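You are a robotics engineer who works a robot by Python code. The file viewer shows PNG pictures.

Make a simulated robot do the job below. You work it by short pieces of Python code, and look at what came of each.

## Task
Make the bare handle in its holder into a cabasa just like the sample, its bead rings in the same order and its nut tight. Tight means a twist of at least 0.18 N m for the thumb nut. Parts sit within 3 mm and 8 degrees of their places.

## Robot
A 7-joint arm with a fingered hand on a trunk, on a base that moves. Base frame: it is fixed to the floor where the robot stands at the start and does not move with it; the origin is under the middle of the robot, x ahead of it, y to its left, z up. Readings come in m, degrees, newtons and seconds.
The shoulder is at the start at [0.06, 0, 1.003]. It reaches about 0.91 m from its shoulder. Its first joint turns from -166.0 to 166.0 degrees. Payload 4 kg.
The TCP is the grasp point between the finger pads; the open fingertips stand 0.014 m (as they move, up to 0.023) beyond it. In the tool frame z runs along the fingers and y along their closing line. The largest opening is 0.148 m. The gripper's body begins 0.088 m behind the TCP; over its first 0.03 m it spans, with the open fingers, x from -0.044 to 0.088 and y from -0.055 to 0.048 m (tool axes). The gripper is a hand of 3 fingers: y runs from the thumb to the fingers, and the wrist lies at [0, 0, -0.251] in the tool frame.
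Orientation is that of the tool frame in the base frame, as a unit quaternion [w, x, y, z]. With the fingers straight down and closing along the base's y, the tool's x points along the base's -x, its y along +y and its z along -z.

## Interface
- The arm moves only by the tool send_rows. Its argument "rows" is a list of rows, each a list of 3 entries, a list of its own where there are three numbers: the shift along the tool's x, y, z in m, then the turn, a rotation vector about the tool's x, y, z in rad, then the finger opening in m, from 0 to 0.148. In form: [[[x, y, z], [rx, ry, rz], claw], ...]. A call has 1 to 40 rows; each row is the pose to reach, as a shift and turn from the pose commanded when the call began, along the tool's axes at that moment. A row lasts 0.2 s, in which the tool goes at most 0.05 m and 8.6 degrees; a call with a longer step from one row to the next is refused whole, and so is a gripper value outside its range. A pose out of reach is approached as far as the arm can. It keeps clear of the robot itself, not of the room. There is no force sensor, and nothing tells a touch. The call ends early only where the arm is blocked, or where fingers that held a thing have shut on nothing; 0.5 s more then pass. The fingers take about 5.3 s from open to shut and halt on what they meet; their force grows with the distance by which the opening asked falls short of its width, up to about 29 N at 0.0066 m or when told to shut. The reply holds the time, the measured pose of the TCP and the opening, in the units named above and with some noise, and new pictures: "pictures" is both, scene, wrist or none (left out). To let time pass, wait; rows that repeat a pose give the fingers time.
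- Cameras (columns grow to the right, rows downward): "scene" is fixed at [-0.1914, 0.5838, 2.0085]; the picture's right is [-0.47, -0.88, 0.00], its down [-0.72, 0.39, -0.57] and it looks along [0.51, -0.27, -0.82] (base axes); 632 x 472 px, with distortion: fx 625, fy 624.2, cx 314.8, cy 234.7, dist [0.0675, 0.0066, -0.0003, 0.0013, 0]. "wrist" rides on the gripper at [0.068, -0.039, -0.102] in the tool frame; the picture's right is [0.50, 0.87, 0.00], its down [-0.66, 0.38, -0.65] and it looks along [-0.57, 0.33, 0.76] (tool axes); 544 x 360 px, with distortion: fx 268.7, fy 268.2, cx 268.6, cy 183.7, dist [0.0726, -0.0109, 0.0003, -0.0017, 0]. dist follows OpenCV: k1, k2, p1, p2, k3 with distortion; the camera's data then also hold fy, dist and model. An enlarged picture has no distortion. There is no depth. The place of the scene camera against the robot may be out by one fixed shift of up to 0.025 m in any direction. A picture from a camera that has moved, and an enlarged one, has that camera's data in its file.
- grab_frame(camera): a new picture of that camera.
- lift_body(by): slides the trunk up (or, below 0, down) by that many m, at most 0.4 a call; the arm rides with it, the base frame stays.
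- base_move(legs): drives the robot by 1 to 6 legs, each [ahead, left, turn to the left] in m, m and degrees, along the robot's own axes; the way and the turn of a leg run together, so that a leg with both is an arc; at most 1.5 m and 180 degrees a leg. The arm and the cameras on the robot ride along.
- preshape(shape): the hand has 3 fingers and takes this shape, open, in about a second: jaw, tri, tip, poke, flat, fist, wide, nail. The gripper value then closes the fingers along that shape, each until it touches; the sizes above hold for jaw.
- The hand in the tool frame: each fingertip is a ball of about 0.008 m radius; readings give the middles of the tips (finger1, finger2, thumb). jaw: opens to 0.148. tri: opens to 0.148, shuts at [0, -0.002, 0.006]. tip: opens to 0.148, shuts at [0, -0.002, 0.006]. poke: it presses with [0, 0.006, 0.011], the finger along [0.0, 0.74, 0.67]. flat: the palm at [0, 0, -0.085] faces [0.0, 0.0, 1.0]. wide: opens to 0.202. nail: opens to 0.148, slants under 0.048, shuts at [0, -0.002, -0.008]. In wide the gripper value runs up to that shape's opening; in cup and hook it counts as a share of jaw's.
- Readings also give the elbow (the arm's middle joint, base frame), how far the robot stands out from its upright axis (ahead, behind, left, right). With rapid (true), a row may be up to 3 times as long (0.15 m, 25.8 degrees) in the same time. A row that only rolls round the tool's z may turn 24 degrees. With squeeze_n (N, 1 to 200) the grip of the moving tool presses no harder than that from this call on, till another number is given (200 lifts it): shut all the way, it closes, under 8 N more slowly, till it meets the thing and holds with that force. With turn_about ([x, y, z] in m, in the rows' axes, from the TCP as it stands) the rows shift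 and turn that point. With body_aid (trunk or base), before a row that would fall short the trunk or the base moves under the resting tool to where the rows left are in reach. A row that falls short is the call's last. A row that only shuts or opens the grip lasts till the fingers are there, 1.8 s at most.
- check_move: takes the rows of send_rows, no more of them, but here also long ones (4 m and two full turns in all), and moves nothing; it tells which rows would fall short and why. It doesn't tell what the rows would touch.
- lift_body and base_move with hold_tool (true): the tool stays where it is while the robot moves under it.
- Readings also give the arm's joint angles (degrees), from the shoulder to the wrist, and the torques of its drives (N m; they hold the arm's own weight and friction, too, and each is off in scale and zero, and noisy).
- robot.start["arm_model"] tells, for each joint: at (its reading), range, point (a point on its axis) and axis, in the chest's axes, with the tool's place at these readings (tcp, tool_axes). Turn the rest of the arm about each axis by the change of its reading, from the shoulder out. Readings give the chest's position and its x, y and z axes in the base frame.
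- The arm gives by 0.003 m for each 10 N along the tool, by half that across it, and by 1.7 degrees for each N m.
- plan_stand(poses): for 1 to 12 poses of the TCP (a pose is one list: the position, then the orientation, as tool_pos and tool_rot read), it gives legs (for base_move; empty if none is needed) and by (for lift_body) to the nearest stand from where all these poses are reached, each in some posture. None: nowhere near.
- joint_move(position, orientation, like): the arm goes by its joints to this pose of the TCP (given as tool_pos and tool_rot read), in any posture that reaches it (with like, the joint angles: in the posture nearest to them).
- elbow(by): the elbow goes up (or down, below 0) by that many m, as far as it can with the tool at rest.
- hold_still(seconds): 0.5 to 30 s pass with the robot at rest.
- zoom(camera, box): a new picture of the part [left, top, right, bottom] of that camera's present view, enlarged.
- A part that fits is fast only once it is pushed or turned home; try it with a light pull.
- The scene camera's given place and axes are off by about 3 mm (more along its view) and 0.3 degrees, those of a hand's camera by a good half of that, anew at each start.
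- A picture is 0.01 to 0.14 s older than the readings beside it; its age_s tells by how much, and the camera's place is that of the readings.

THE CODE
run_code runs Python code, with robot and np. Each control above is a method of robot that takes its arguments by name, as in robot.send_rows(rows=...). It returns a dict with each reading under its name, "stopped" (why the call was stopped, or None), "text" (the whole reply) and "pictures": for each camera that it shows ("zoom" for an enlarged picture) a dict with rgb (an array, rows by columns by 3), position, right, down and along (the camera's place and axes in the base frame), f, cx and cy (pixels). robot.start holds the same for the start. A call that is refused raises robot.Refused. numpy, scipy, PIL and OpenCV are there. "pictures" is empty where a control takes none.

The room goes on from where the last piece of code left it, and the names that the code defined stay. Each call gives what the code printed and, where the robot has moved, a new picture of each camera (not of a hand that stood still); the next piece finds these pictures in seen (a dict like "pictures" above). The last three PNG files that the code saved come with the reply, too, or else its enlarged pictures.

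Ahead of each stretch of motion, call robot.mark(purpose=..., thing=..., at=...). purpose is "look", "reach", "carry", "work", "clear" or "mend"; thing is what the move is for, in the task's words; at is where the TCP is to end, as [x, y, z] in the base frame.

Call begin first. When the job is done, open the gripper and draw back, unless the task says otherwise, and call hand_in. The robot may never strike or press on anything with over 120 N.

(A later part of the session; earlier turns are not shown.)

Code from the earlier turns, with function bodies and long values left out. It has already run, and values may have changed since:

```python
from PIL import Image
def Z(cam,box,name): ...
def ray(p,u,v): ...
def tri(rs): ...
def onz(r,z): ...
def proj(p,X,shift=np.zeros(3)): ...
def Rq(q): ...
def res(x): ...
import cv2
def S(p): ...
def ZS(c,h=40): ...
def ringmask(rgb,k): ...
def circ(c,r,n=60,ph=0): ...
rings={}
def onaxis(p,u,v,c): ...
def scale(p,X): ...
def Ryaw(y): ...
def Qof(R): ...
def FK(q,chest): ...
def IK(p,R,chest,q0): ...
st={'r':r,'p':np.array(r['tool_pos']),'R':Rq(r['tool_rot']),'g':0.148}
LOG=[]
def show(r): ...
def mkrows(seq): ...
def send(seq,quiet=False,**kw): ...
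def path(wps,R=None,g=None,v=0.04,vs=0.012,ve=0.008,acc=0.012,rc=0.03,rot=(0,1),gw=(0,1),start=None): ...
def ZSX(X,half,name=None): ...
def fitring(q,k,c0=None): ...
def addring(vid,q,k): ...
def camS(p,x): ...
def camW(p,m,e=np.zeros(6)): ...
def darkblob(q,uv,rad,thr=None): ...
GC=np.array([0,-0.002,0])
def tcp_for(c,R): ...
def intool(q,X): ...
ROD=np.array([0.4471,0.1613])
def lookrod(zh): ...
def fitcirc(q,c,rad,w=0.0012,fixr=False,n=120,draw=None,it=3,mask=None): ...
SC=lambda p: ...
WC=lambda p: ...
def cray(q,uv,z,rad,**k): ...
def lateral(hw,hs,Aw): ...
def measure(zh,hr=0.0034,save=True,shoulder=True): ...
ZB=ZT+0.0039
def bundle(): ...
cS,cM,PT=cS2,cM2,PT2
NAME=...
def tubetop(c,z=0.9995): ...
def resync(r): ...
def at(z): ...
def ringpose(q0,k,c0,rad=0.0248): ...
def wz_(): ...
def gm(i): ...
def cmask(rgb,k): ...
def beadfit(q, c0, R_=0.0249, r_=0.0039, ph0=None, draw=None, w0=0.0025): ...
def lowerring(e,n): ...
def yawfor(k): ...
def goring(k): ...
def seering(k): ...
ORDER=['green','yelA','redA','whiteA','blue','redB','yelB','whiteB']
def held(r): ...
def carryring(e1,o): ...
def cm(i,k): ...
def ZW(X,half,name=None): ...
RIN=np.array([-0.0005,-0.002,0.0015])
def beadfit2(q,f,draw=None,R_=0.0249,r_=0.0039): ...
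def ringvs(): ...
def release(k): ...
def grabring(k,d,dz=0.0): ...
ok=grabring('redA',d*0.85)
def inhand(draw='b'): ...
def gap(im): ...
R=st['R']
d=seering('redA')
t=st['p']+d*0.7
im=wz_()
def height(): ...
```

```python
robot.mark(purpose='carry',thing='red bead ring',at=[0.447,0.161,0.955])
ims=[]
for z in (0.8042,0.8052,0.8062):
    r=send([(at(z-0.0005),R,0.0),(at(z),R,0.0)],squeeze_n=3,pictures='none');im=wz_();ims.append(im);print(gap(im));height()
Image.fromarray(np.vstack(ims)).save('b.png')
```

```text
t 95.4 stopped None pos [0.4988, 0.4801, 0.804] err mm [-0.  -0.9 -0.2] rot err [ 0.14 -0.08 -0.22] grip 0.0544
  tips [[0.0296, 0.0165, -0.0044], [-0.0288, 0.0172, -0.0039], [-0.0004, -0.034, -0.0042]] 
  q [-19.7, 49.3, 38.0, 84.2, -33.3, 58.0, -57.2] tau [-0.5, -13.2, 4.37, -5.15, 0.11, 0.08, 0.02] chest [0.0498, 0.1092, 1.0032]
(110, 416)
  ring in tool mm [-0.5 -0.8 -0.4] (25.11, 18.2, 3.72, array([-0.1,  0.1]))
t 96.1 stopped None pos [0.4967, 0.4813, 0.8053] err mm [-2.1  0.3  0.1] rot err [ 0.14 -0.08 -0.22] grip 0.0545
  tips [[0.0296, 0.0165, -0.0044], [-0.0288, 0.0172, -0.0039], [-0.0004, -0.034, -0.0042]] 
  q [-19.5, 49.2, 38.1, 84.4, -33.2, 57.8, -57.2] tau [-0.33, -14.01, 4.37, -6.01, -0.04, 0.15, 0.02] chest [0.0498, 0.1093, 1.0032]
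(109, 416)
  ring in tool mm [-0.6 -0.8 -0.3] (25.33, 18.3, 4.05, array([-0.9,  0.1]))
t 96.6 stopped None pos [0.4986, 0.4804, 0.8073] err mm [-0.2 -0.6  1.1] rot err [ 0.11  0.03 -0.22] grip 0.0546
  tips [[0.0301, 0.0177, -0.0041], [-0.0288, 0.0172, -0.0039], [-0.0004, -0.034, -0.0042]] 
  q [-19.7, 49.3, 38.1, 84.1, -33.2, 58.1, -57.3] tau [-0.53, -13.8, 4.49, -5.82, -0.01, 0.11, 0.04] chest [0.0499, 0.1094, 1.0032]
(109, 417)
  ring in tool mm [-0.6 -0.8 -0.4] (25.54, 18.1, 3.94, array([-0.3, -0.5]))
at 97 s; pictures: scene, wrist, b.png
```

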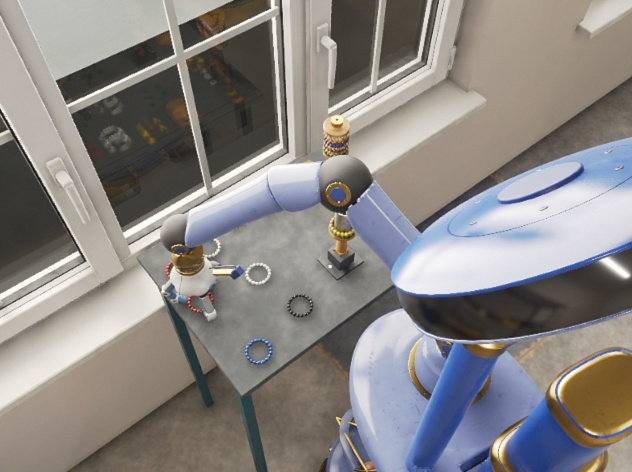

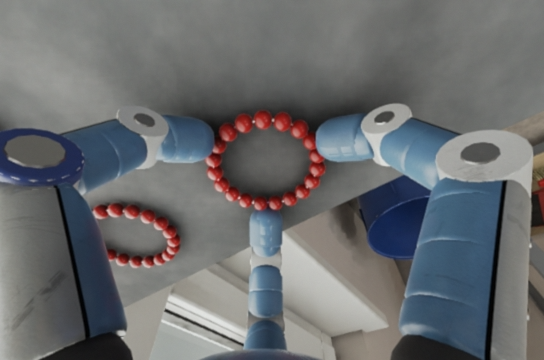

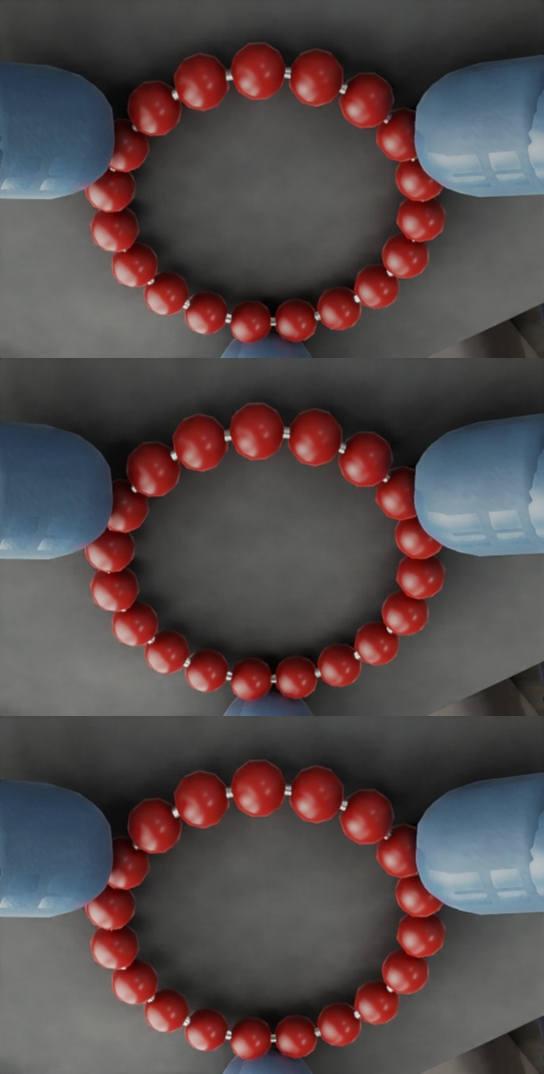

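```python
r=send(path([at(0.835)],v=0.008,vs=0.001,ve=0.005,acc=0.0015));e1=height();print(gap(wz_()))
if held(r) and e1[2]<0.0005:
    r=carryring(e1,np.array([0.0008,0.001,0]))
    if held(r):
        RIN=height();e=ringvs()
```

```text
t 98.1 stopped None pos [0.4976, 0.4796, 0.8347] err mm [-1.2 -1.4 -0.3] rot err [ 0.14 -0.08 -0.22] grip 0.0546
  tips [[0.0301, 0.0177, -0.0041], [-0.0288, 0.0172, -0.0039], [-0.0004, -0.034, -0.0042]] 
  q [-18.9, 46.7, 39.4, 83.4, -31.6, 61.1, -58.3] tau [-0.34, -13.29, 4.31, -6.38, 0.0, 0.14, 0.01] chest [0.0498, 0.1093, 1.0032]
  ring in tool mm [-15.3   2.1  43.9] (22.53, 14.0, 1.87, array([-30.4,  10.3]))
(108, 417)
at 98 s; pictures: scene, wrist, 335_zoom.png, 336_zoom.png
```

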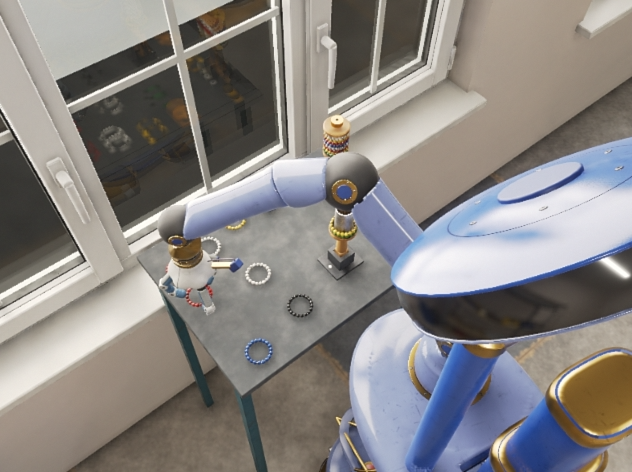

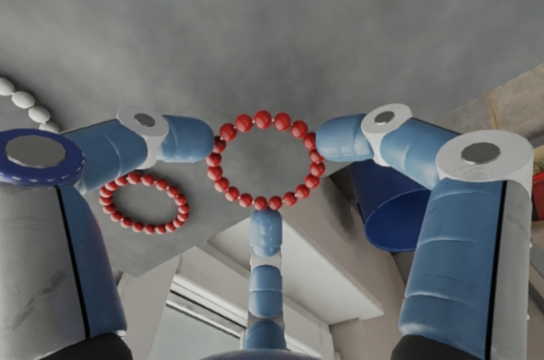

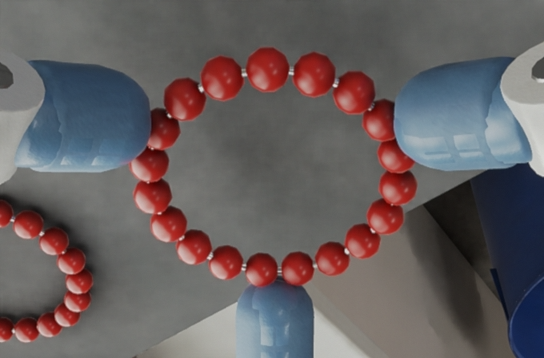

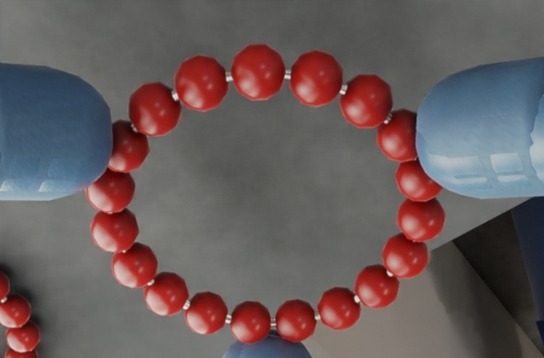

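```python
def height(z0=0.0):
    q0=ZW(np.array(st['r']['tool_pos']),75);q=WC(q0);g=q0['tp']+q0['tR']@np.array([-.0005,-.0015,z0])
    f=beadfit2(q,beadfit(q,g),draw='a');X=q['position']+(f[0]-q['position'])*24.9/f[1];e=intool(q0,X);print('  ring in tool mm',np.round(e*1e3,1),f[1:]);return e
def placering(k,e1):
    global RIN
    RIN=e1
    r=carryring(e1,np.array([0.0006,0.0012,0]))
    if not held(r):return False
    e=ringvs()
    if np.linalg.norm(e[:2])>0.003:return False
    r=lowerring(e,ORDER.index(k));ZSX([ROD[0],ROD[1],0.965],32,'a');return held(r)
def lowerring(e,n):
    zt_=0.932+0.004+n*0.0079+0.0015
    p0=st['p'].copy();d=-np.array([e[0],e[1],0])*0.75
    seq=[(p0+d+[0,0,-z],st['R'],0.0) for z in (0.002,0.007,0.013)]
    seq+=path([p0+d+[0,0,zt_-e[2]]],v=0.014,vs=0.007,ve=0.003,acc=0.004,start=seq[-1]) if e[2]-zt_>0.014 else []
    return send(seq)
e1=height();print(placering('redA',e1))
```

```text
ring in tool mm [-0.8 -0.7 -0.2] (24.95, 18.0, 4.52, array([-0. , -0.3]))
t 103.0 stopped None pos [0.4462, 0.1621, 1.0124] err mm [-0.8  0.4 -0.1] rot err [0.   0.   0.02] grip 0.0539
  tips [[0.0301, 0.0177, -0.0041], [-0.0293, 0.0167, -0.0054], [0.0001, -0.0339, -0.0052]] 
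  q [29.8, -2.9, 37.4, 112.5, 1.9, 69.8, -113.3] tau [0.29, -4.94, -0.55, -6.89, 0.02, -0.06, -0.01] chest [0.0498, 0.1092, 1.003]
(array([0.4471, 0.1611, 1.013 ]), 25.02, 15.0, 4.82, array([ 0.4, -1.1])) (array([0.4474, 0.1608, 1.013 ]), 25.01, 15.3, 4.44, array([ 0.2, -0.8]))
tube in wrist [0.4473 0.1598 0.9995] 0.016613170885029727 0.8383838383838383
ring - tube mm [-0.5012  0.7804] z 1.0137079689743702
t 104.9 stopped None pos [0.4459, 0.1599, 0.951] err mm [-1.4 -1.3 -1.1] rot err [0.11 0.03 0.02] grip 0.0539
  tips [[0.0301, 0.0177, -0.0041], [-0.0288, 0.016, -0.0039], [0.0001, -0.0339, -0.0052]] 
  q [28.5, 1.5, 37.6, 120.0, -1.0, 58.8, -110.6] tau [0.33, -5.68, -0.08, -6.63, -0.02, 0.04, -0.01] chest [0.0498, 0.1092, 1.003]
True
at 105 s; pictures: scene, wrist, b.png, c.png, a.png
```

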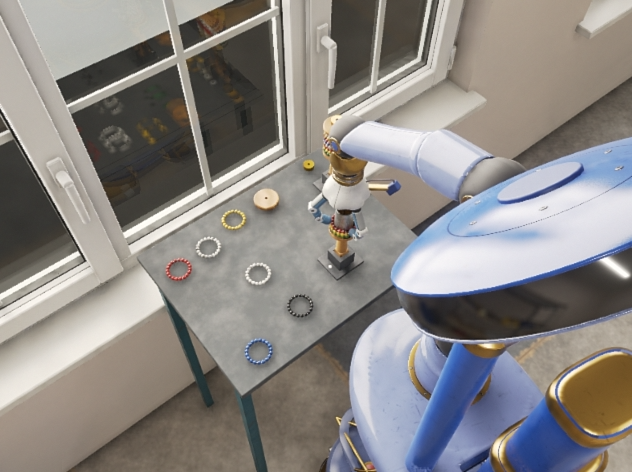

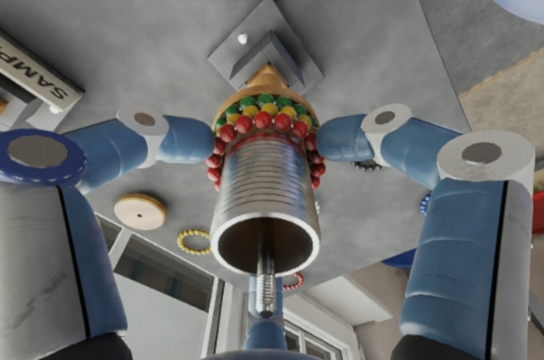

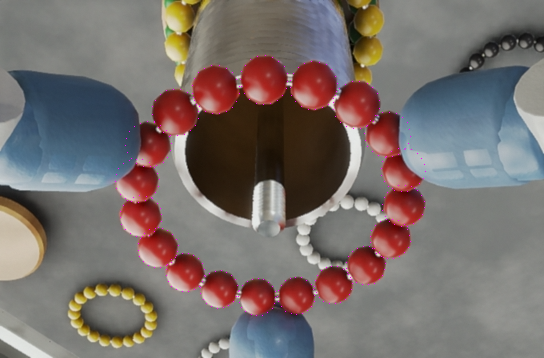

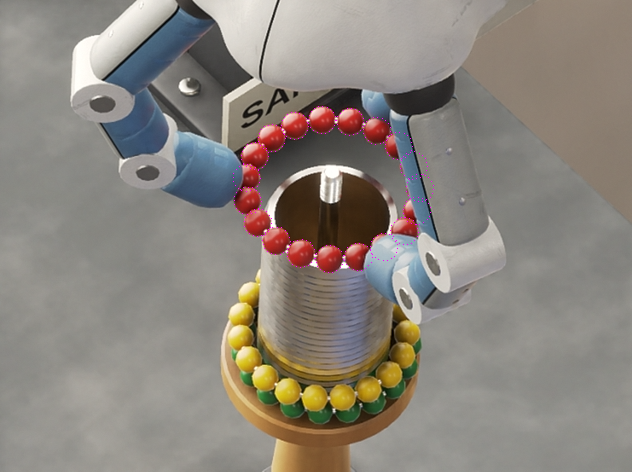

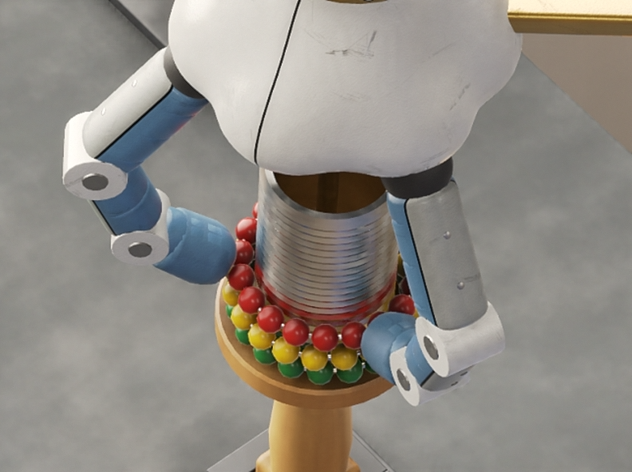

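```python
def grabring(k,d,dz=0.0):
    global t,R
    t=st['p']+d;R=st['R'];A=lambda z:at(z+dz)
    assert np.linalg.norm(d[:2])<0.006
    send([(A(0.818),R,0.061),(A(0.811),R,0.061),(A(0.807),R,0.057),(A(0.8045),R,0.057),(A(0.803),R,0.057)],squeeze_n=3,pictures='none')
    r=send([(A(0.803),R,0.0),(A(0.803),R,0.0)],squeeze_n=5,pictures='none');ims=[wz_()];print(gap(ims[0]));e=height()
    Image.fromarray(ims[0]).save('b.png');return e
def liftring(k,dz=0.0):
    robot.mark(purpose='carry',thing=NAME[k]+' bead ring',at=[0.447,0.161,0.937+0.008*ORDER.index(k)])
    r=send([(at(z+dz),R,0.0) for z in (0.8037,0.8042,0.8047,0.8054,0.8065,0.809,0.813,0.819)],squeeze_n=3);im=wz_();Image.fromarray(im).save('b.png')
    return held(r)
release('redA');d=goring('whiteA')
c=ZSX([ROD[0],ROD[1],0.975],30,'c');tubetop(c)
e0=grabring('whiteA',d*0.8)
```

```text
t 109.9 stopped None pos [0.5048, 0.3445, 0.8236] err mm [ 0.3 -0.3 -2.4] rot err [ 0.22  0.06 -0.11] grip 0.062
  tips [[0.0341, 0.0206, -0.0001], [-0.0339, 0.0193, -0.0003], [0.0001, -0.0395, -0.0003]] 
  q [-0.4, 36.5, 40.2, 104.0, -29.7, 50.4, -67.0] tau [0.02, -12.03, 3.51, -5.37, -0.04, -0.03, 0.1] chest [0.0498, 0.1093, 1.0028]
whiteA seen [0.502  0.3416 0.8047] vs map [-2.4  0.1  0.3] rad 24.96 phase 14.0 14.2 score 6.18 to go [-0.0029 -0.0017 -0.0198]
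tube top [0.4473 0.1604 0.9995] 0.01667716400857962 0.9747899159663865 vs rod mm [-0.5014 -1.2483]
t 111.3 stopped None pos [0.5018, 0.3407, 0.8065] err mm [-0.4 -2.7  3.5] rot err [-0.24 -0.42 -0.11] grip 0.056
  tips [[0.0283, 0.0167, -0.004], [-0.0289, 0.017, -0.0029], [0.0001, -0.0366, -0.0032]] 
  q [-1.6, 37.8, 38.5, 105.6, -31.7, 47.6, -65.3] tau [-2.07, -8.16, 3.51, -1.35, 0.56, -0.2, 0.13] chest [0.0496, 0.1089, 1.0029]
t 112.0 stopped None pos [0.5011, 0.3411, 0.8047] err mm [-1.1 -2.3  1.7] rot err [-0.08 -0.14 -0.11] grip 0.0534
  tips [[0.0276, 0.016, -0.0062], [-0.0281, 0.0161, -0.0051], [0.0, -0.0353, -0.0034]] 
  q [-1.5, 37.9, 38.5, 105.7, -31.6, 47.4, -65.3] tau [-0.54, -9.49, 3.93, -3.23, 0.27, -0.23, 0.0] chest [0.0497, 0.1091, 1.0027]
(107, 407)
  ring in tool mm [-0.9 -2.3 -1. ] (25.15, 13.1, 5.09, array([-0. ,  0.1]))
at 112 s; pictures: scene, wrist, c.png, a.png, b.png
```

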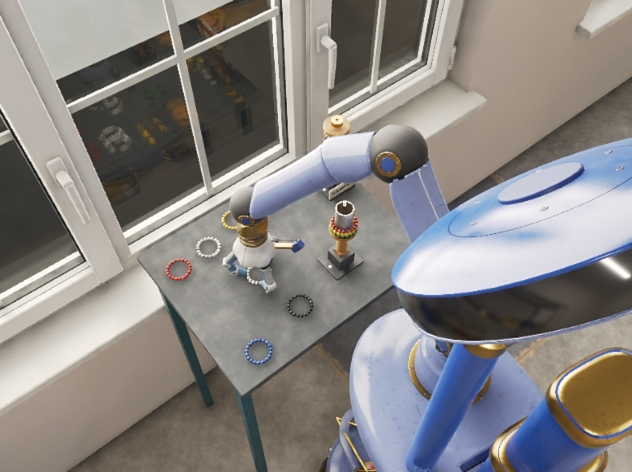

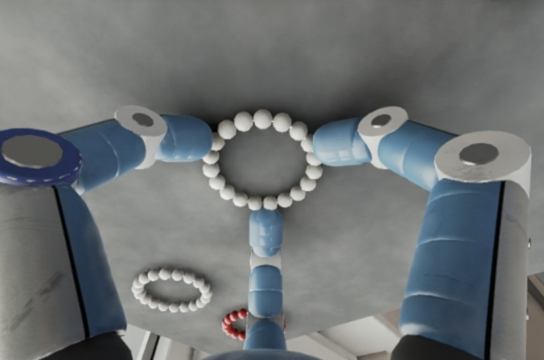

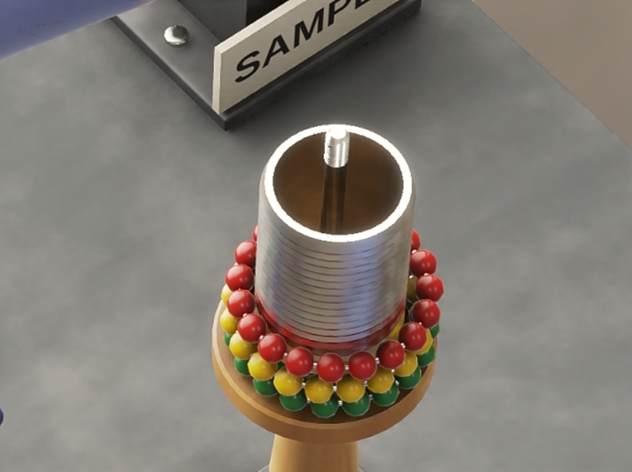

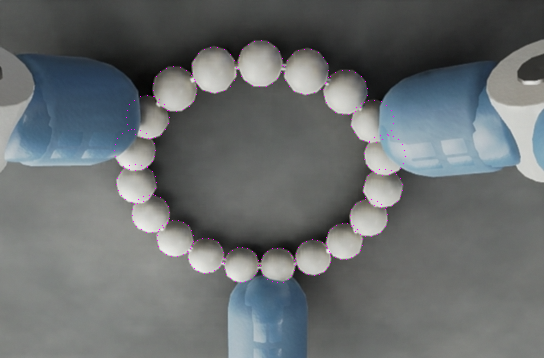

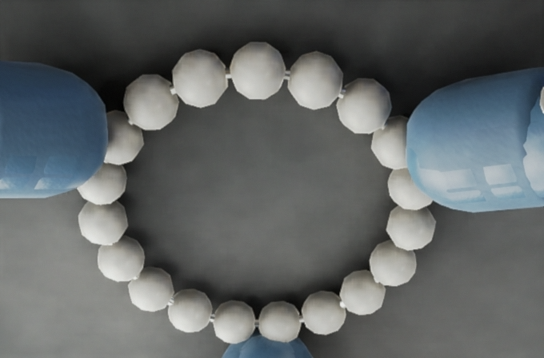

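```python
ok=liftring('whiteA',0.001)
if ok:
    e1=height()
    if e1[2]<0.002:print(placering('whiteA',e1))
```

```text
t 114.0 stopped None pos [0.5004, 0.3415, 0.8202] err mm [-1.8 -1.9  0.2] rot err [ 0.14 -0.08 -0.08] grip 0.0505
  tips [[0.0266, 0.0161, -0.0063], [-0.0274, 0.0162, -0.0061], [-0.0007, -0.0328, -0.0063]] 
  q [-0.3, 36.3, 39.9, 105.3, -29.9, 49.3, -66.6] tau [-0.52, -11.44, 3.68, -5.57, 0.01, 0.12, 0.06] chest [0.0498, 0.1093, 1.0028]
  ring in tool mm [-0.9 -1.7  1.2] (24.62, 10.2, 4.34, array([0.5, 1.1]))
t 118.5 stopped None pos [0.4461, 0.1598, 1.0134] err mm [-0.3 -2.7  0.9] rot err [0.   0.   0.16] grip 0.0501
  tips [[0.0271, 0.0173, -0.0071], [-0.0273, 0.0169, -0.0071], [-0.0007, -0.0328, -0.0063]] 
  q [32.8, -3.3, 40.0, 112.7, 2.3, 69.8, -113.8] tau [-0.22, -4.78, -0.01, -7.2, 0.04, 0.04, 0.03] chest [0.0499, 0.1092, 1.0027]
(array([0.4462, 0.1595, 1.0127]), 24.8, 5.6, 3.97, array([1.3, 1.2])) (array([0.4459, 0.1605, 1.0127]), 24.76, 5.5, 4.53, array([0.9, 0.8]))
tube in wrist [0.4475 0.1609 0.9995] 0.016774400880609934 0.9345794392523364
ring - tube mm [-0.7141 -0.359 ] z 1.0114653279929642
t 120.6 stopped None pos [0.4456, 0.1617, 0.9618] err mm [-1.3 -1.1 -0.4] rot err [0.   0.   0.16] grip 0.0489
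  tips [[0.0267, 0.015, -0.008], [-0.0269, 0.0152, -0.007], [-0.0007, -0.0329, -0.0067]] 
  q [31.4, 0.3, 40.5, 118.9, -0.3, 60.7, -110.9] tau [0.55, -5.07, -0.23, -6.57, 0.03, -0.06, 0.01] chest [0.0498, 0.1092, 1.0027]
True
at 121 s; pictures: scene, wrist, b.png, c.png, a.png
```

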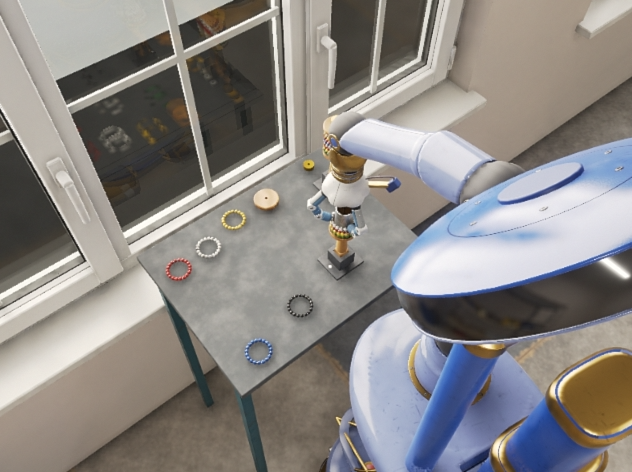

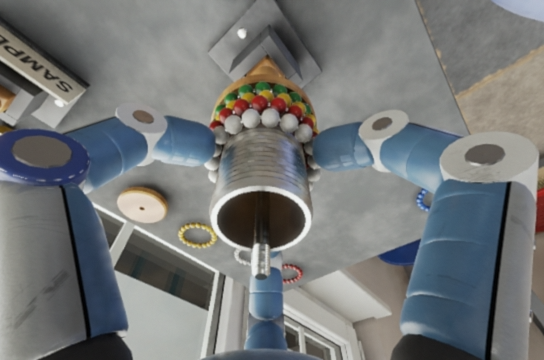

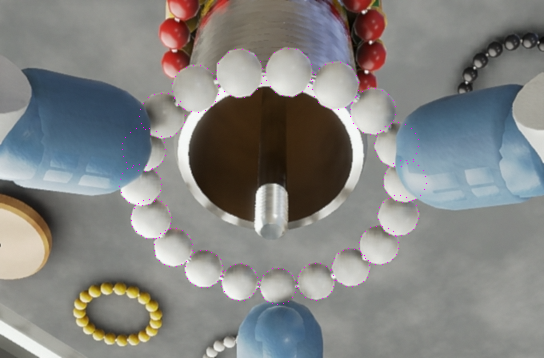

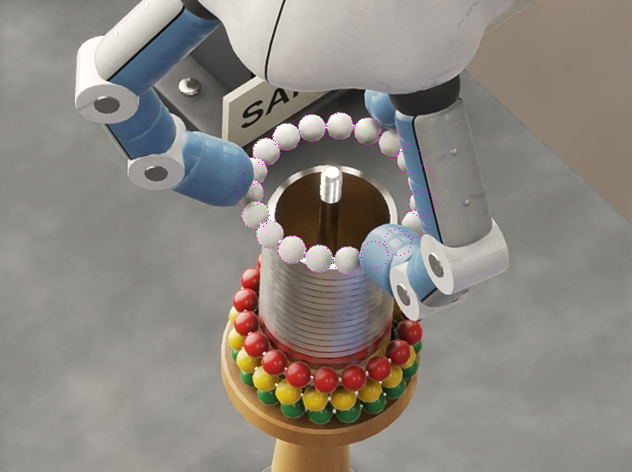

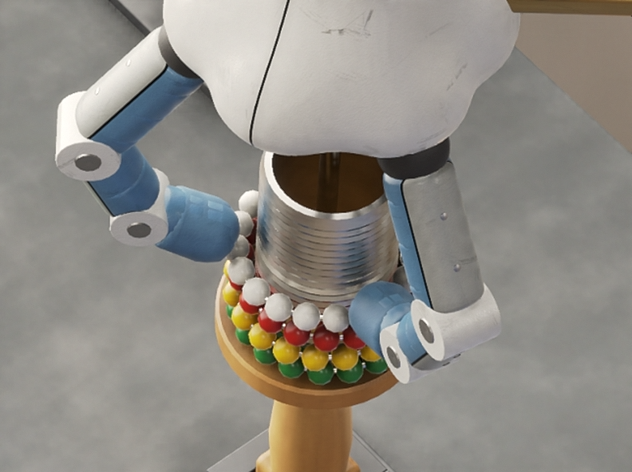

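```python
def seering(k):
    q0=ZW([*PT[k][:2],ZB],75);q=WC(q0)
    c,rad,ph,sc=beadfit(q,np.array([*PT[k][:2],ZB]),draw='a',w0=0.004)
    X=q['position']+(c-q['position'])*24.9/rad;d=q0['tR']@(intool(q0,X)-GC)
    print(k,'seen',c,'vs map',np.round((c-PT[k])*1e3,1),'rad',rad,'phase',ph,round(rings[k][3],1),'score',sc,'to go',d);assert sc>3 and abs(rad-24.9)<0.7;return d
def fetch(prev,k):
    global dz
    release(prev);d=goring(k);print('elbow',st['r']['elbow'])
    c=ZSX([ROD[0],ROD[1],0.975],30,'c');tubetop(c)
    dz=float(np.clip(0.0212+d[2],-0.002,0.002));print('dz',dz)
    return grabring(k,d*0.8,dz)
e0=fetch('whiteA','blue')
```

```text
t 125.7 stopped None pos [0.3324, 0.4227, 0.8257] err mm [-2.1 -1.6 -0.3] rot err [ 0.25 -0.07  0.37] grip 0.0616
  tips [[0.0337, 0.0198, 0.0005], [-0.0329, 0.0189, -0.0002], [-0.0006, -0.0392, -0.0001]] 
  q [-11.3, 30.1, 52.1, 120.8, -34.1, 44.8, -28.2] tau [0.25, -9.21, 3.76, -4.51, 0.04, -0.02, 0.0] chest [0.0498, 0.1093, 1.0032]
blue seen [0.3346 0.4202 0.8047] vs map [ 0.5 -0.7  0.3] rad 24.88 phase 5.4 5.6 score 4.09 to go [ 0.0012 -0.001  -0.0198]
elbow [0.2892, 0.1758, 1.282]
tube top [0.4474 0.1602 0.9995] 0.016864062258583112 0.42528735632183906 vs rod mm [-0.3957 -1.4558]
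dz 0.0014037857378817603
t 127.1 stopped None pos [0.3341, 0.4212, 0.8066] err mm [-1.3 -2.3  2.2] rot err [-0.18 -0.27  0.12] grip 0.0563
  tips [[0.0287, 0.0163, -0.0049], [-0.0283, 0.0169, -0.0033], [-0.0005, -0.0368, -0.0017]] 
  q [-13.7, 32.4, 49.2, 121.0, -36.9, 42.9, -26.2] tau [-1.02, -7.34, 3.29, -3.57, 0.09, -0.84, 0.07] chest [0.0497, 0.1089, 1.0033]
t 127.7 stopped None pos [0.3346, 0.423, 0.8049] err mm [-0.8 -0.5  0.5] rot err [ 0.02 -0.11  0.23] grip 0.0537
  tips [[0.03, 0.0171, -0.0053], [-0.0274, 0.0147, -0.0054], [-0.0001, -0.0351, -0.0041]] 
  q [-13.7, 32.5, 49.1, 121.1, -37.0, 42.6, -26.2] tau [0.22, -8.22, 3.63, -3.6, 0.05, -0.24, -0.02] chest [0.0497, 0.1092, 1.0032]
(106, 414)
  ring in tool mm [ 0.5 -2.5  0.3] (24.83, 4.5, 3.73, array([ 0.2, -0.1]))
at 128 s; pictures: scene, wrist, c.png, a.png, b.png
```

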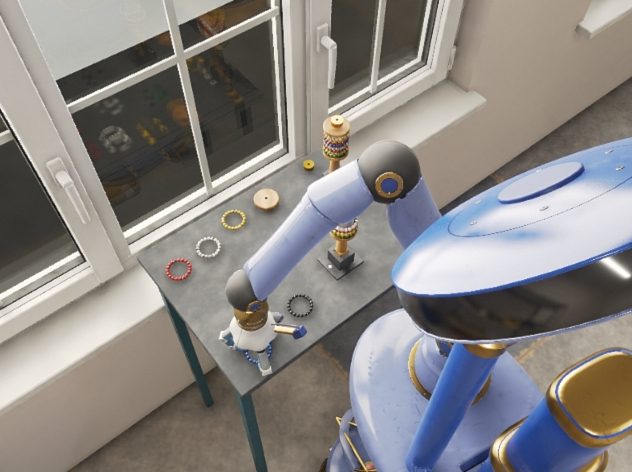

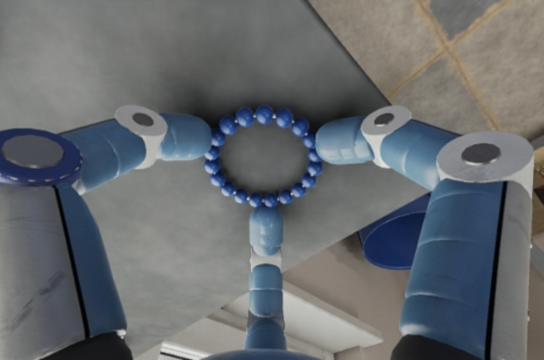

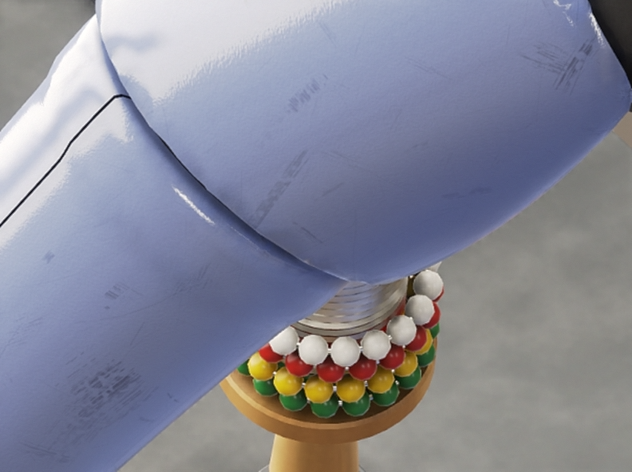

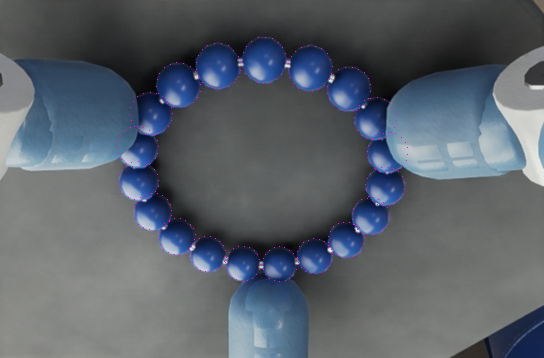

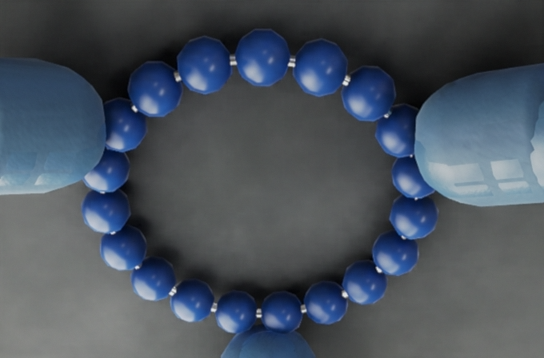

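```python
def finish(k):
    if liftring(k,dz):
        e1=height()
        if e1[2]<0.0028:print(placering(k,e1))
finish('blue')
```

```text
t 129.7 stopped None pos [0.3349, 0.4235, 0.8206] err mm [-0.5 -0.   0.2] rot err [ 0.14 -0.09  0.37] grip 0.0506
  tips [[0.0289, 0.016, -0.0057], [-0.027, 0.0159, -0.0077], [-0.0002, -0.0335, -0.0045]] 
  q [-11.8, 30.6, 51.2, 120.8, -34.6, 44.2, -28.1] tau [-0.41, -8.78, 3.33, -5.15, 0.03, 0.15, -0.01] chest [0.0498, 0.1093, 1.0032]
  ring in tool mm [-0.1 -1.4  1.8] (24.47, 3.3, 4.11, array([ 1.9, -0.2]))
t 134.6 stopped None pos [0.4461, 0.1615, 1.0115] err mm [-1.2 -1.2 -1. ] rot err [-0.03  0.11  0.02] grip 0.0506
  tips [[0.0289, 0.016, -0.0057], [-0.027, 0.0159, -0.0077], [-0.0002, -0.0335, -0.0045]] 
  q [36.2, -3.0, 43.5, 112.6, 2.1, 69.7, -113.5] tau [-0.48, -3.86, 0.05, -7.23, -0.08, -0.14, 0.07] chest [0.0497, 0.1093, 1.0032]
(array([0.4463, 0.1592, 1.0104]), 24.87, 10.0, 4.48, array([2.4, 0.4])) (array([0.4466, 0.1587, 1.0104]), 24.75, 10.4, 4.23, array([ 2.2, -0.2]))
tube in wrist [0.4473 0.161  0.9995] 0.016622838978068016 0.9829059829059829
ring - tube mm [-0.8957 -1.6392] z 1.0103875727104366
t 136.2 stopped None pos [0.447, 0.1618, 0.9711] err mm [-0.9 -2.1 -0.1] rot err [-0.03  0.11  0.13] grip 0.0506
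  tips [[0.0289, 0.016, -0.0057], [-0.027, 0.0159, -0.0077], [-0.0002, -0.0335, -0.0045]] 
  q [34.9, 0.2, 44.1, 117.5, -0.2, 62.4, -110.8] tau [-0.32, -4.88, -0.06, -6.67, 0.03, 0.1, -0.03] chest [0.0498, 0.1092, 1.0032]
True
at 136 s; pictures: scene, wrist, b.png, c.png, a.png
```

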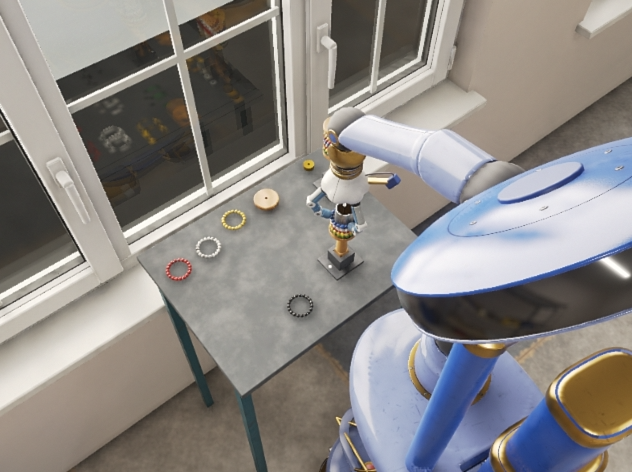

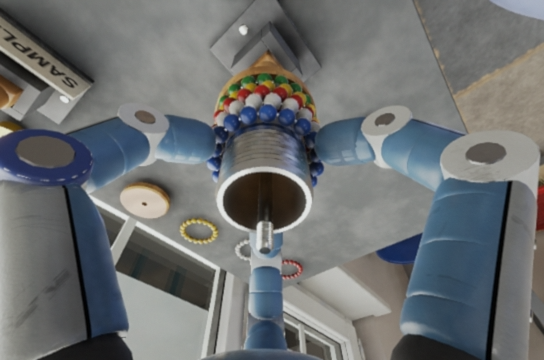

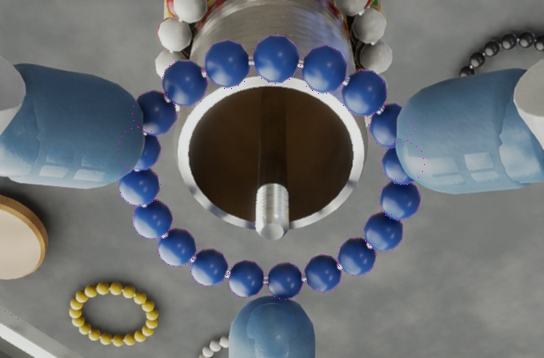

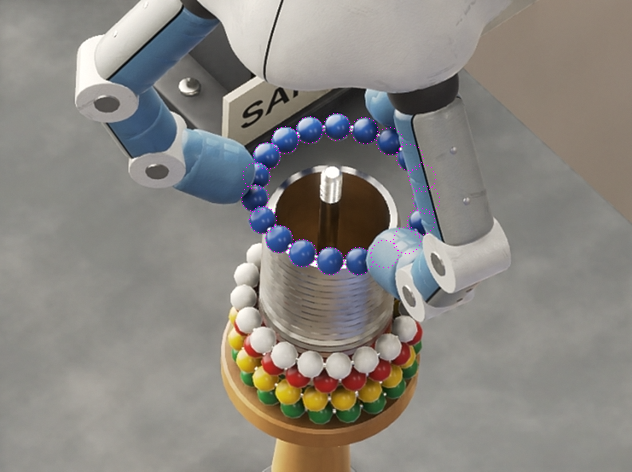

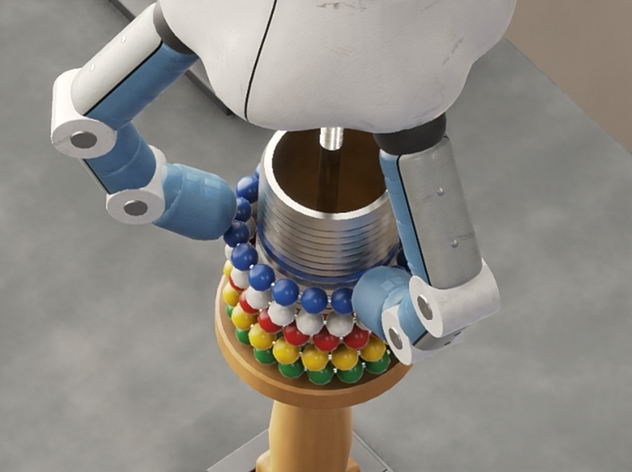

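```python
SHO=np.array([0.11,0.1093,1.003])
def basis(W,S_):
    a=(W-S_);L=np.linalg.norm(a);a/=L;u=np.array([0,0,1.])-a*a[2];u/=np.linalg.norm(u);return a,u,np.cross(a,u),L
def swivel(r):
    a,u,v,L=basis(np.array(r['tool_pos'])+[0,0,.251],SHO);e=np.array(r['elbow'])-SHO;return np.degrees(np.arctan2(e@v,e@u))
print([round(swivel(l[2])) for l in LOG[-24:]])
def armclear(tcp,sw,pts,S_=SHO):
    W=np.array(tcp)+[0,0,.251];a,u,v,L=basis(W,S_);x=(L*L+.3385**2-.3255**2)/(2*L);h=np.sqrt(.3385**2-x*x);E=S_+a*x+h*(u*np.cos(np.radians(sw))+v*np.sin(np.radians(sw)))
    seg=np.vstack([np.linspace(S_,E,50),np.linspace(E,W,50)]);return E,[round(float(np.linalg.norm(seg-p,axis=1).min()),3) for p in pts]
for k,p in [(k,[*PT[k][:2],.804]) for k in('redB','yelB','whiteB')]+[('top',[.678,.236,.82]),('nut',[.725,.095,.82])]:
    print(k,[armclear(p,sw,[[.447,.161,1.021],[.648,.065,1.025]]) for sw in (30,40)])
o,dd=ray(S(robot.start['pictures']['scene']),78,212);n=np.array([.984,.176,0]);print(o+dd*((np.array([.817,-.018,0])-o)@n)/(dd@n))
```

```text
[28, 28, 28, 28, 28, 29, 28, 28, -3, 1, 1, 23, 23, 23, 23, -2, 1, 1, 24, 24, 24, 24, -2, 0]
redB [(array([0.3884, 0.2556, 1.1283]), [0.151, 0.334]), (array([0.3992, 0.2433, 1.1169]), [0.133, 0.318])]
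yelB [(array([0.4107, 0.1511, 1.1527]), [0.116, 0.22]), (array([0.4193, 0.1326, 1.1385]), [0.104, 0.209])]
whiteB [(array([0.3999, 0.1965, 1.1544]), [0.137, 0.284]), (array([0.4115, 0.1794, 1.14  ]), [0.119, 0.268])]
top [(array([0.4028, 0.0946, 1.1722]), [0.128, 0.158]), (array([0.4094, 0.0732, 1.1567]), [0.124, 0.15])]
nut [(array([0.4116, 0.0422, 1.1413]), [0.153, 0.065]), (array([0.4125, 0.025 , 1.1293]), [0.157, 0.061])]
[0.701  0.6304 0.9868]
at 136 s; pictures: none, as the robot has not moved
```

```python
e0=fetch('blue','redB')
```

```text
t 141.3 stopped None pos [0.597, 0.4956, 0.8271] err mm [-1.3 -1.1  1.1] rot err [-0.08 -0.14 -0.24] grip 0.0612
  tips [[0.0338, 0.0184, 0.0], [-0.0342, 0.0186, -0.0003], [-0.0004, -0.0399, 0.0002]] 
  q [-22.6, 62.7, 39.5, 51.8, -35.9, 75.1, -68.6] tau [0.17, -17.15, 4.08, -5.63, 0.04, -0.05, 0.08] chest [0.0498, 0.1093, 1.0027]
redB seen [0.5978 0.4928 0.8047] vs map [-0.4 -0.6  0.3] rad 25.3 phase 14.9 15.3 score 4.49 to go [-0.0008 -0.0024 -0.0212]
elbow [0.3889, 0.2511, 1.1326]
tube top [0.4471 0.1603 0.9995] 0.016543386249907647 0.41237113402061853 vs rod mm [-0.6918 -1.4096]
dz 4.116985189311917e-05
t 142.6 stopped None pos [0.5979, 0.4933, 0.8064] err mm [ 0.3 -1.5  3.4] rot err [-0.16 -0.28 -0.13] grip 0.0565
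  tips [[0.0306, 0.0183, -0.0034], [-0.032, 0.0176, -0.0034], [0.0002, -0.0373, -0.0036]] 
  q [-21.5, 64.3, 40.9, 53.8, -38.5, 72.9, -67.3] tau [-0.89, -14.56, 4.54, -3.58, 0.35, -0.15, 0.06] chest [0.0498, 0.1091, 1.0028]
t 143.8 stopped None pos [0.5962, 0.4941, 0.8036] err mm [-1.4 -0.7  0.6] rot err [ 0.03 -0.11 -0.24] grip 0.0507
  tips [[0.0277, 0.0155, -0.0059], [-0.0277, 0.0164, -0.007], [-0.0005, -0.0333, -0.0066]] 
  q [-21.4, 64.4, 41.0, 53.9, -38.4, 72.7, -67.3] tau [-0.07, -15.2, 3.58, -4.98, -0.05, 0.11, 0.01] chest [0.0497, 0.1092, 1.0027]
(119, 407)
  ring in tool mm [-0.7 -1.  -0.4] (25.0, 16.3, 3.64, array([0.1, 0.1]))
at 144 s; pictures: scene, wrist, c.png, a.png, b.png
```

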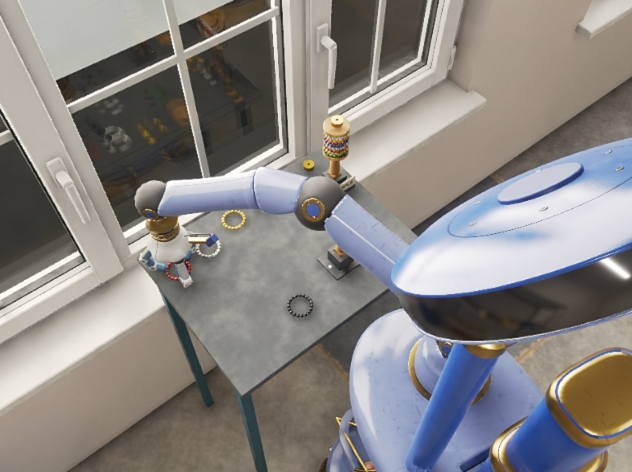

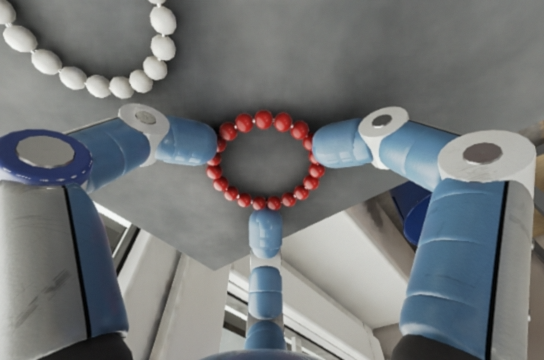

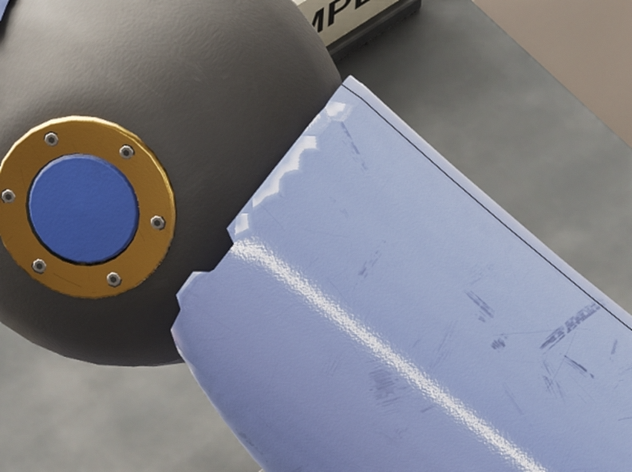

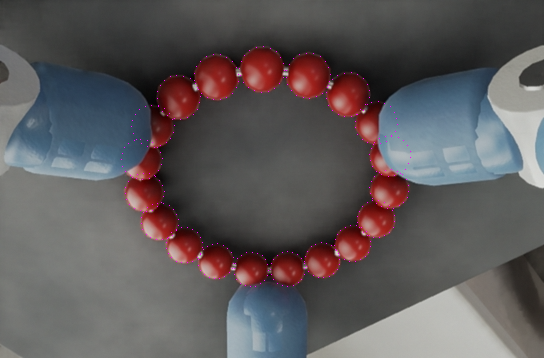

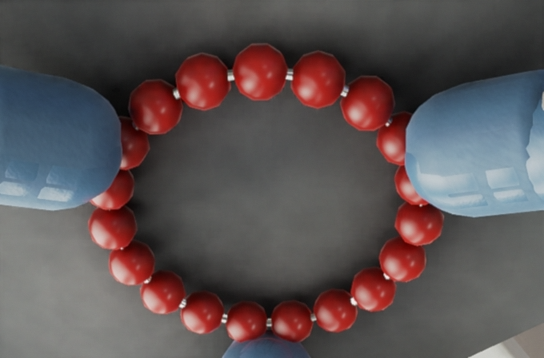

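```python
def placering(k,e1):
    global RIN
    RIN=e1
    r=carryring(e1,np.array([0.0011,0.0018,0]))
    if not held(r):return False
    e=ringvs()
    if np.linalg.norm(e[:2])>0.003:return False
    r=lowerring(e,ORDER.index(k));ZSX([ROD[0],ROD[1],0.965],32,'a');return held(r)
finish('redB')
```

```text
t 145.8 stopped None pos [0.5959, 0.4943, 0.8213] err mm [-1.7 -0.5  2.3] rot err [ 0.    0.   -0.24] grip 0.0502
  tips [[0.0268, 0.0162, -0.0065], [-0.0277, 0.0164, -0.007], [0.0001, -0.0328, -0.0053]] 
  q [-21.4, 63.3, 41.3, 53.3, -37.8, 74.3, -67.7] tau [-0.41, -16.48, 4.13, -5.88, 0.04, 0.16, -0.03] chest [0.0499, 0.1093, 1.0027]
  ring in tool mm [-0.9 -1.   1.5] (24.55, 16.9, 4.04, array([ 0.7, -0.5]))
t 150.9 stopped None pos [0.4459, 0.1616, 1.013] err mm [-1.3 -0.9  0.5] rot err [-0.06  0.22  0.38] grip 0.0502
  tips [[0.0268, 0.0162, -0.0065], [-0.0277, 0.0164, -0.007], [0.0001, -0.0328, -0.0053]] 
  q [39.7, -3.2, 46.8, 112.2, 2.5, 70.2, -114.2] tau [-0.17, -4.25, -0.31, -7.0, 0.02, 0.03, -0.01] chest [0.0498, 0.1092, 1.0026]
(array([0.4473, 0.1617, 1.0116]), 24.93, 14.8, 4.76, array([ 0.5, -0.5])) (array([0.4478, 0.1605, 1.0116]), 24.92, 15.0, 4.29, array([ 0.5, -0.4]))
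tube in wrist [0.4472 0.1603 0.9995] 0.016451706574612427 0.8773584905660378
ring - tube mm [-0.326   0.6778] z 1.0127362271370441
t 152.6 stopped None pos [0.4449, 0.1607, 0.9779] err mm [-2.6 -1.3  1.1] rot err [-0.17  0.19  0.27] grip 0.0506
  tips [[0.0268, 0.0162, -0.0065], [-0.0277, 0.0164, -0.007], [0.0001, -0.0328, -0.0053]] 
  q [38.7, -0.6, 47.2, 116.9, 0.4, 63.7, -112.1] tau [-0.3, -3.46, -0.02, -6.9, -0.07, 0.05, 0.12] chest [0.0497, 0.1093, 1.0026]
True
at 153 s; pictures: scene, wrist, b.png, c.png, a.png
```

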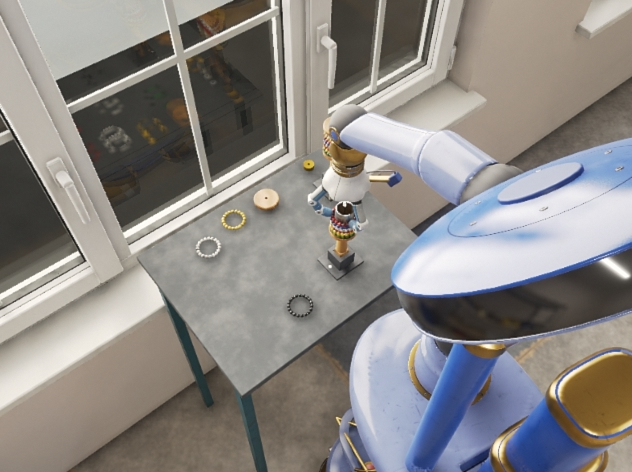

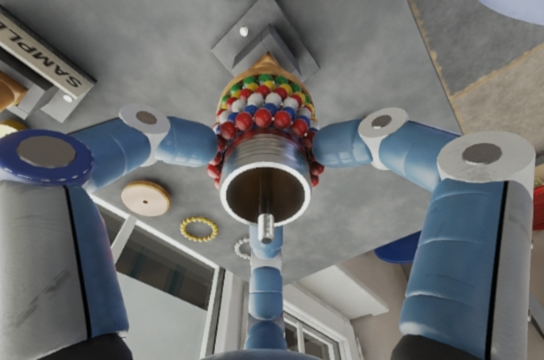

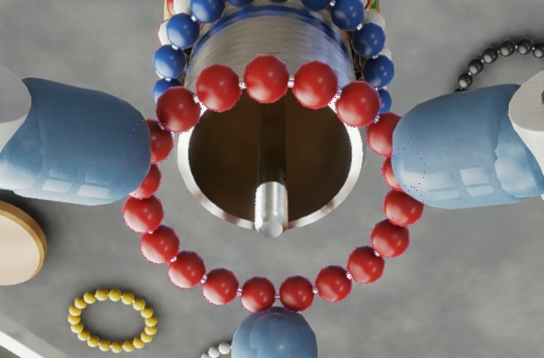

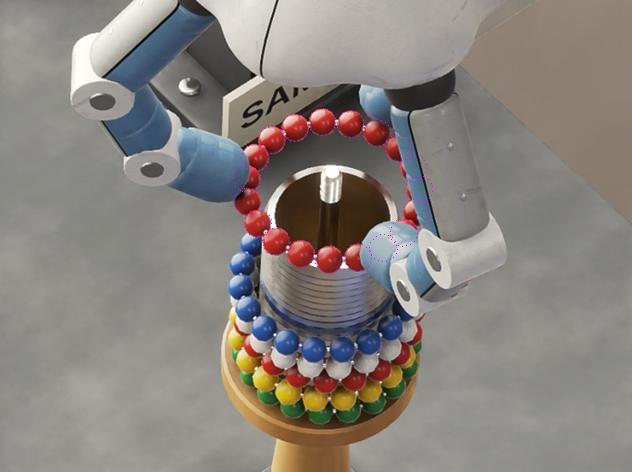

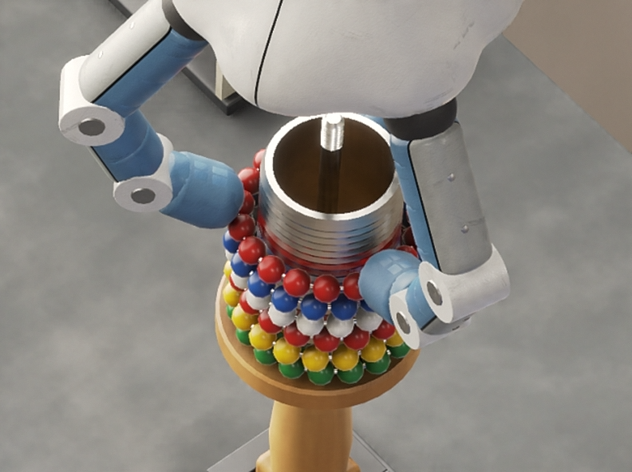

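```python
_yawfor=yawfor
def yawfor(k):return 43.5 if k=='yelB' else _yawfor(k)
off=np.array([0.0008,0.0006,0])
e0=fetch('redB','yelB')
```

```text
t 157.3 stopped None pos [0.6657, 0.3281, 0.8249] err mm [ 0.6 -2.3 -1.1] rot err [ 0.06  0.15 -0.07] grip 0.0615
  tips [[0.0322, 0.0198, 0.0], [-0.034, 0.0185, -0.0001], [0.0001, -0.0387, 0.0003]] 
  q [-1.5, 58.6, 41.7, 62.9, -36.9, 70.9, -93.1] tau [0.08, -16.38, 4.71, -5.46, -0.08, -0.08, 0.08] chest [0.0499, 0.1093, 1.0029]
yelB seen [0.6656 0.3296 0.8047] vs map [-0.   1.3  0.3] rad 24.99 phase 0.9 0.9 score 5.37 to go [-0.0015  0.0016 -0.0195]
elbow [0.4133, 0.1416, 1.1548]
tube top [0.4473 0.1605 0.9995] 0.01667360348717686 0.9830508474576272 vs rod mm [-0.5114 -1.239 ]
dz 0.0016624095916140287
t 158.8 stopped None pos [0.6623, 0.3302, 0.8067] err mm [-1.6 -1.4  2. ] rot err [-0.11 -0.04 -0.07] grip 0.0564
  tips [[0.0286, 0.0169, -0.0035], [-0.0291, 0.0173, -0.0044], [0.0007, -0.0364, -0.0016]] 
  q [-1.0, 60.1, 42.7, 64.6, -39.2, 68.7, -91.3] tau [-0.99, -14.32, 4.59, -3.67, 0.25, -0.07, 0.11] chest [0.0498, 0.1091, 1.0033]
t 159.6 stopped None pos [0.6619, 0.3304, 0.8057] err mm [-2.  -1.2  1. ] rot err [ 0.15 -0.06  0.04] grip 0.0543
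  tips [[0.0279, 0.0159, -0.0059], [-0.0277, 0.0158, -0.0047], [0.0004, -0.035, -0.0039]] 
  q [-1.0, 60.2, 42.7, 64.6, -39.1, 68.8, -91.4] tau [-0.09, -14.76, 4.55, -5.51, 0.0, -0.01, -0.01] chest [0.0498, 0.1092, 1.0033]
(107, 412)
  ring in tool mm [-0.6 -1.5 -0. ] (24.9, 17.6, 4.61, array([-0. , -0.1]))
at 160 s; pictures: scene, wrist, c.png, a.png, b.png
```

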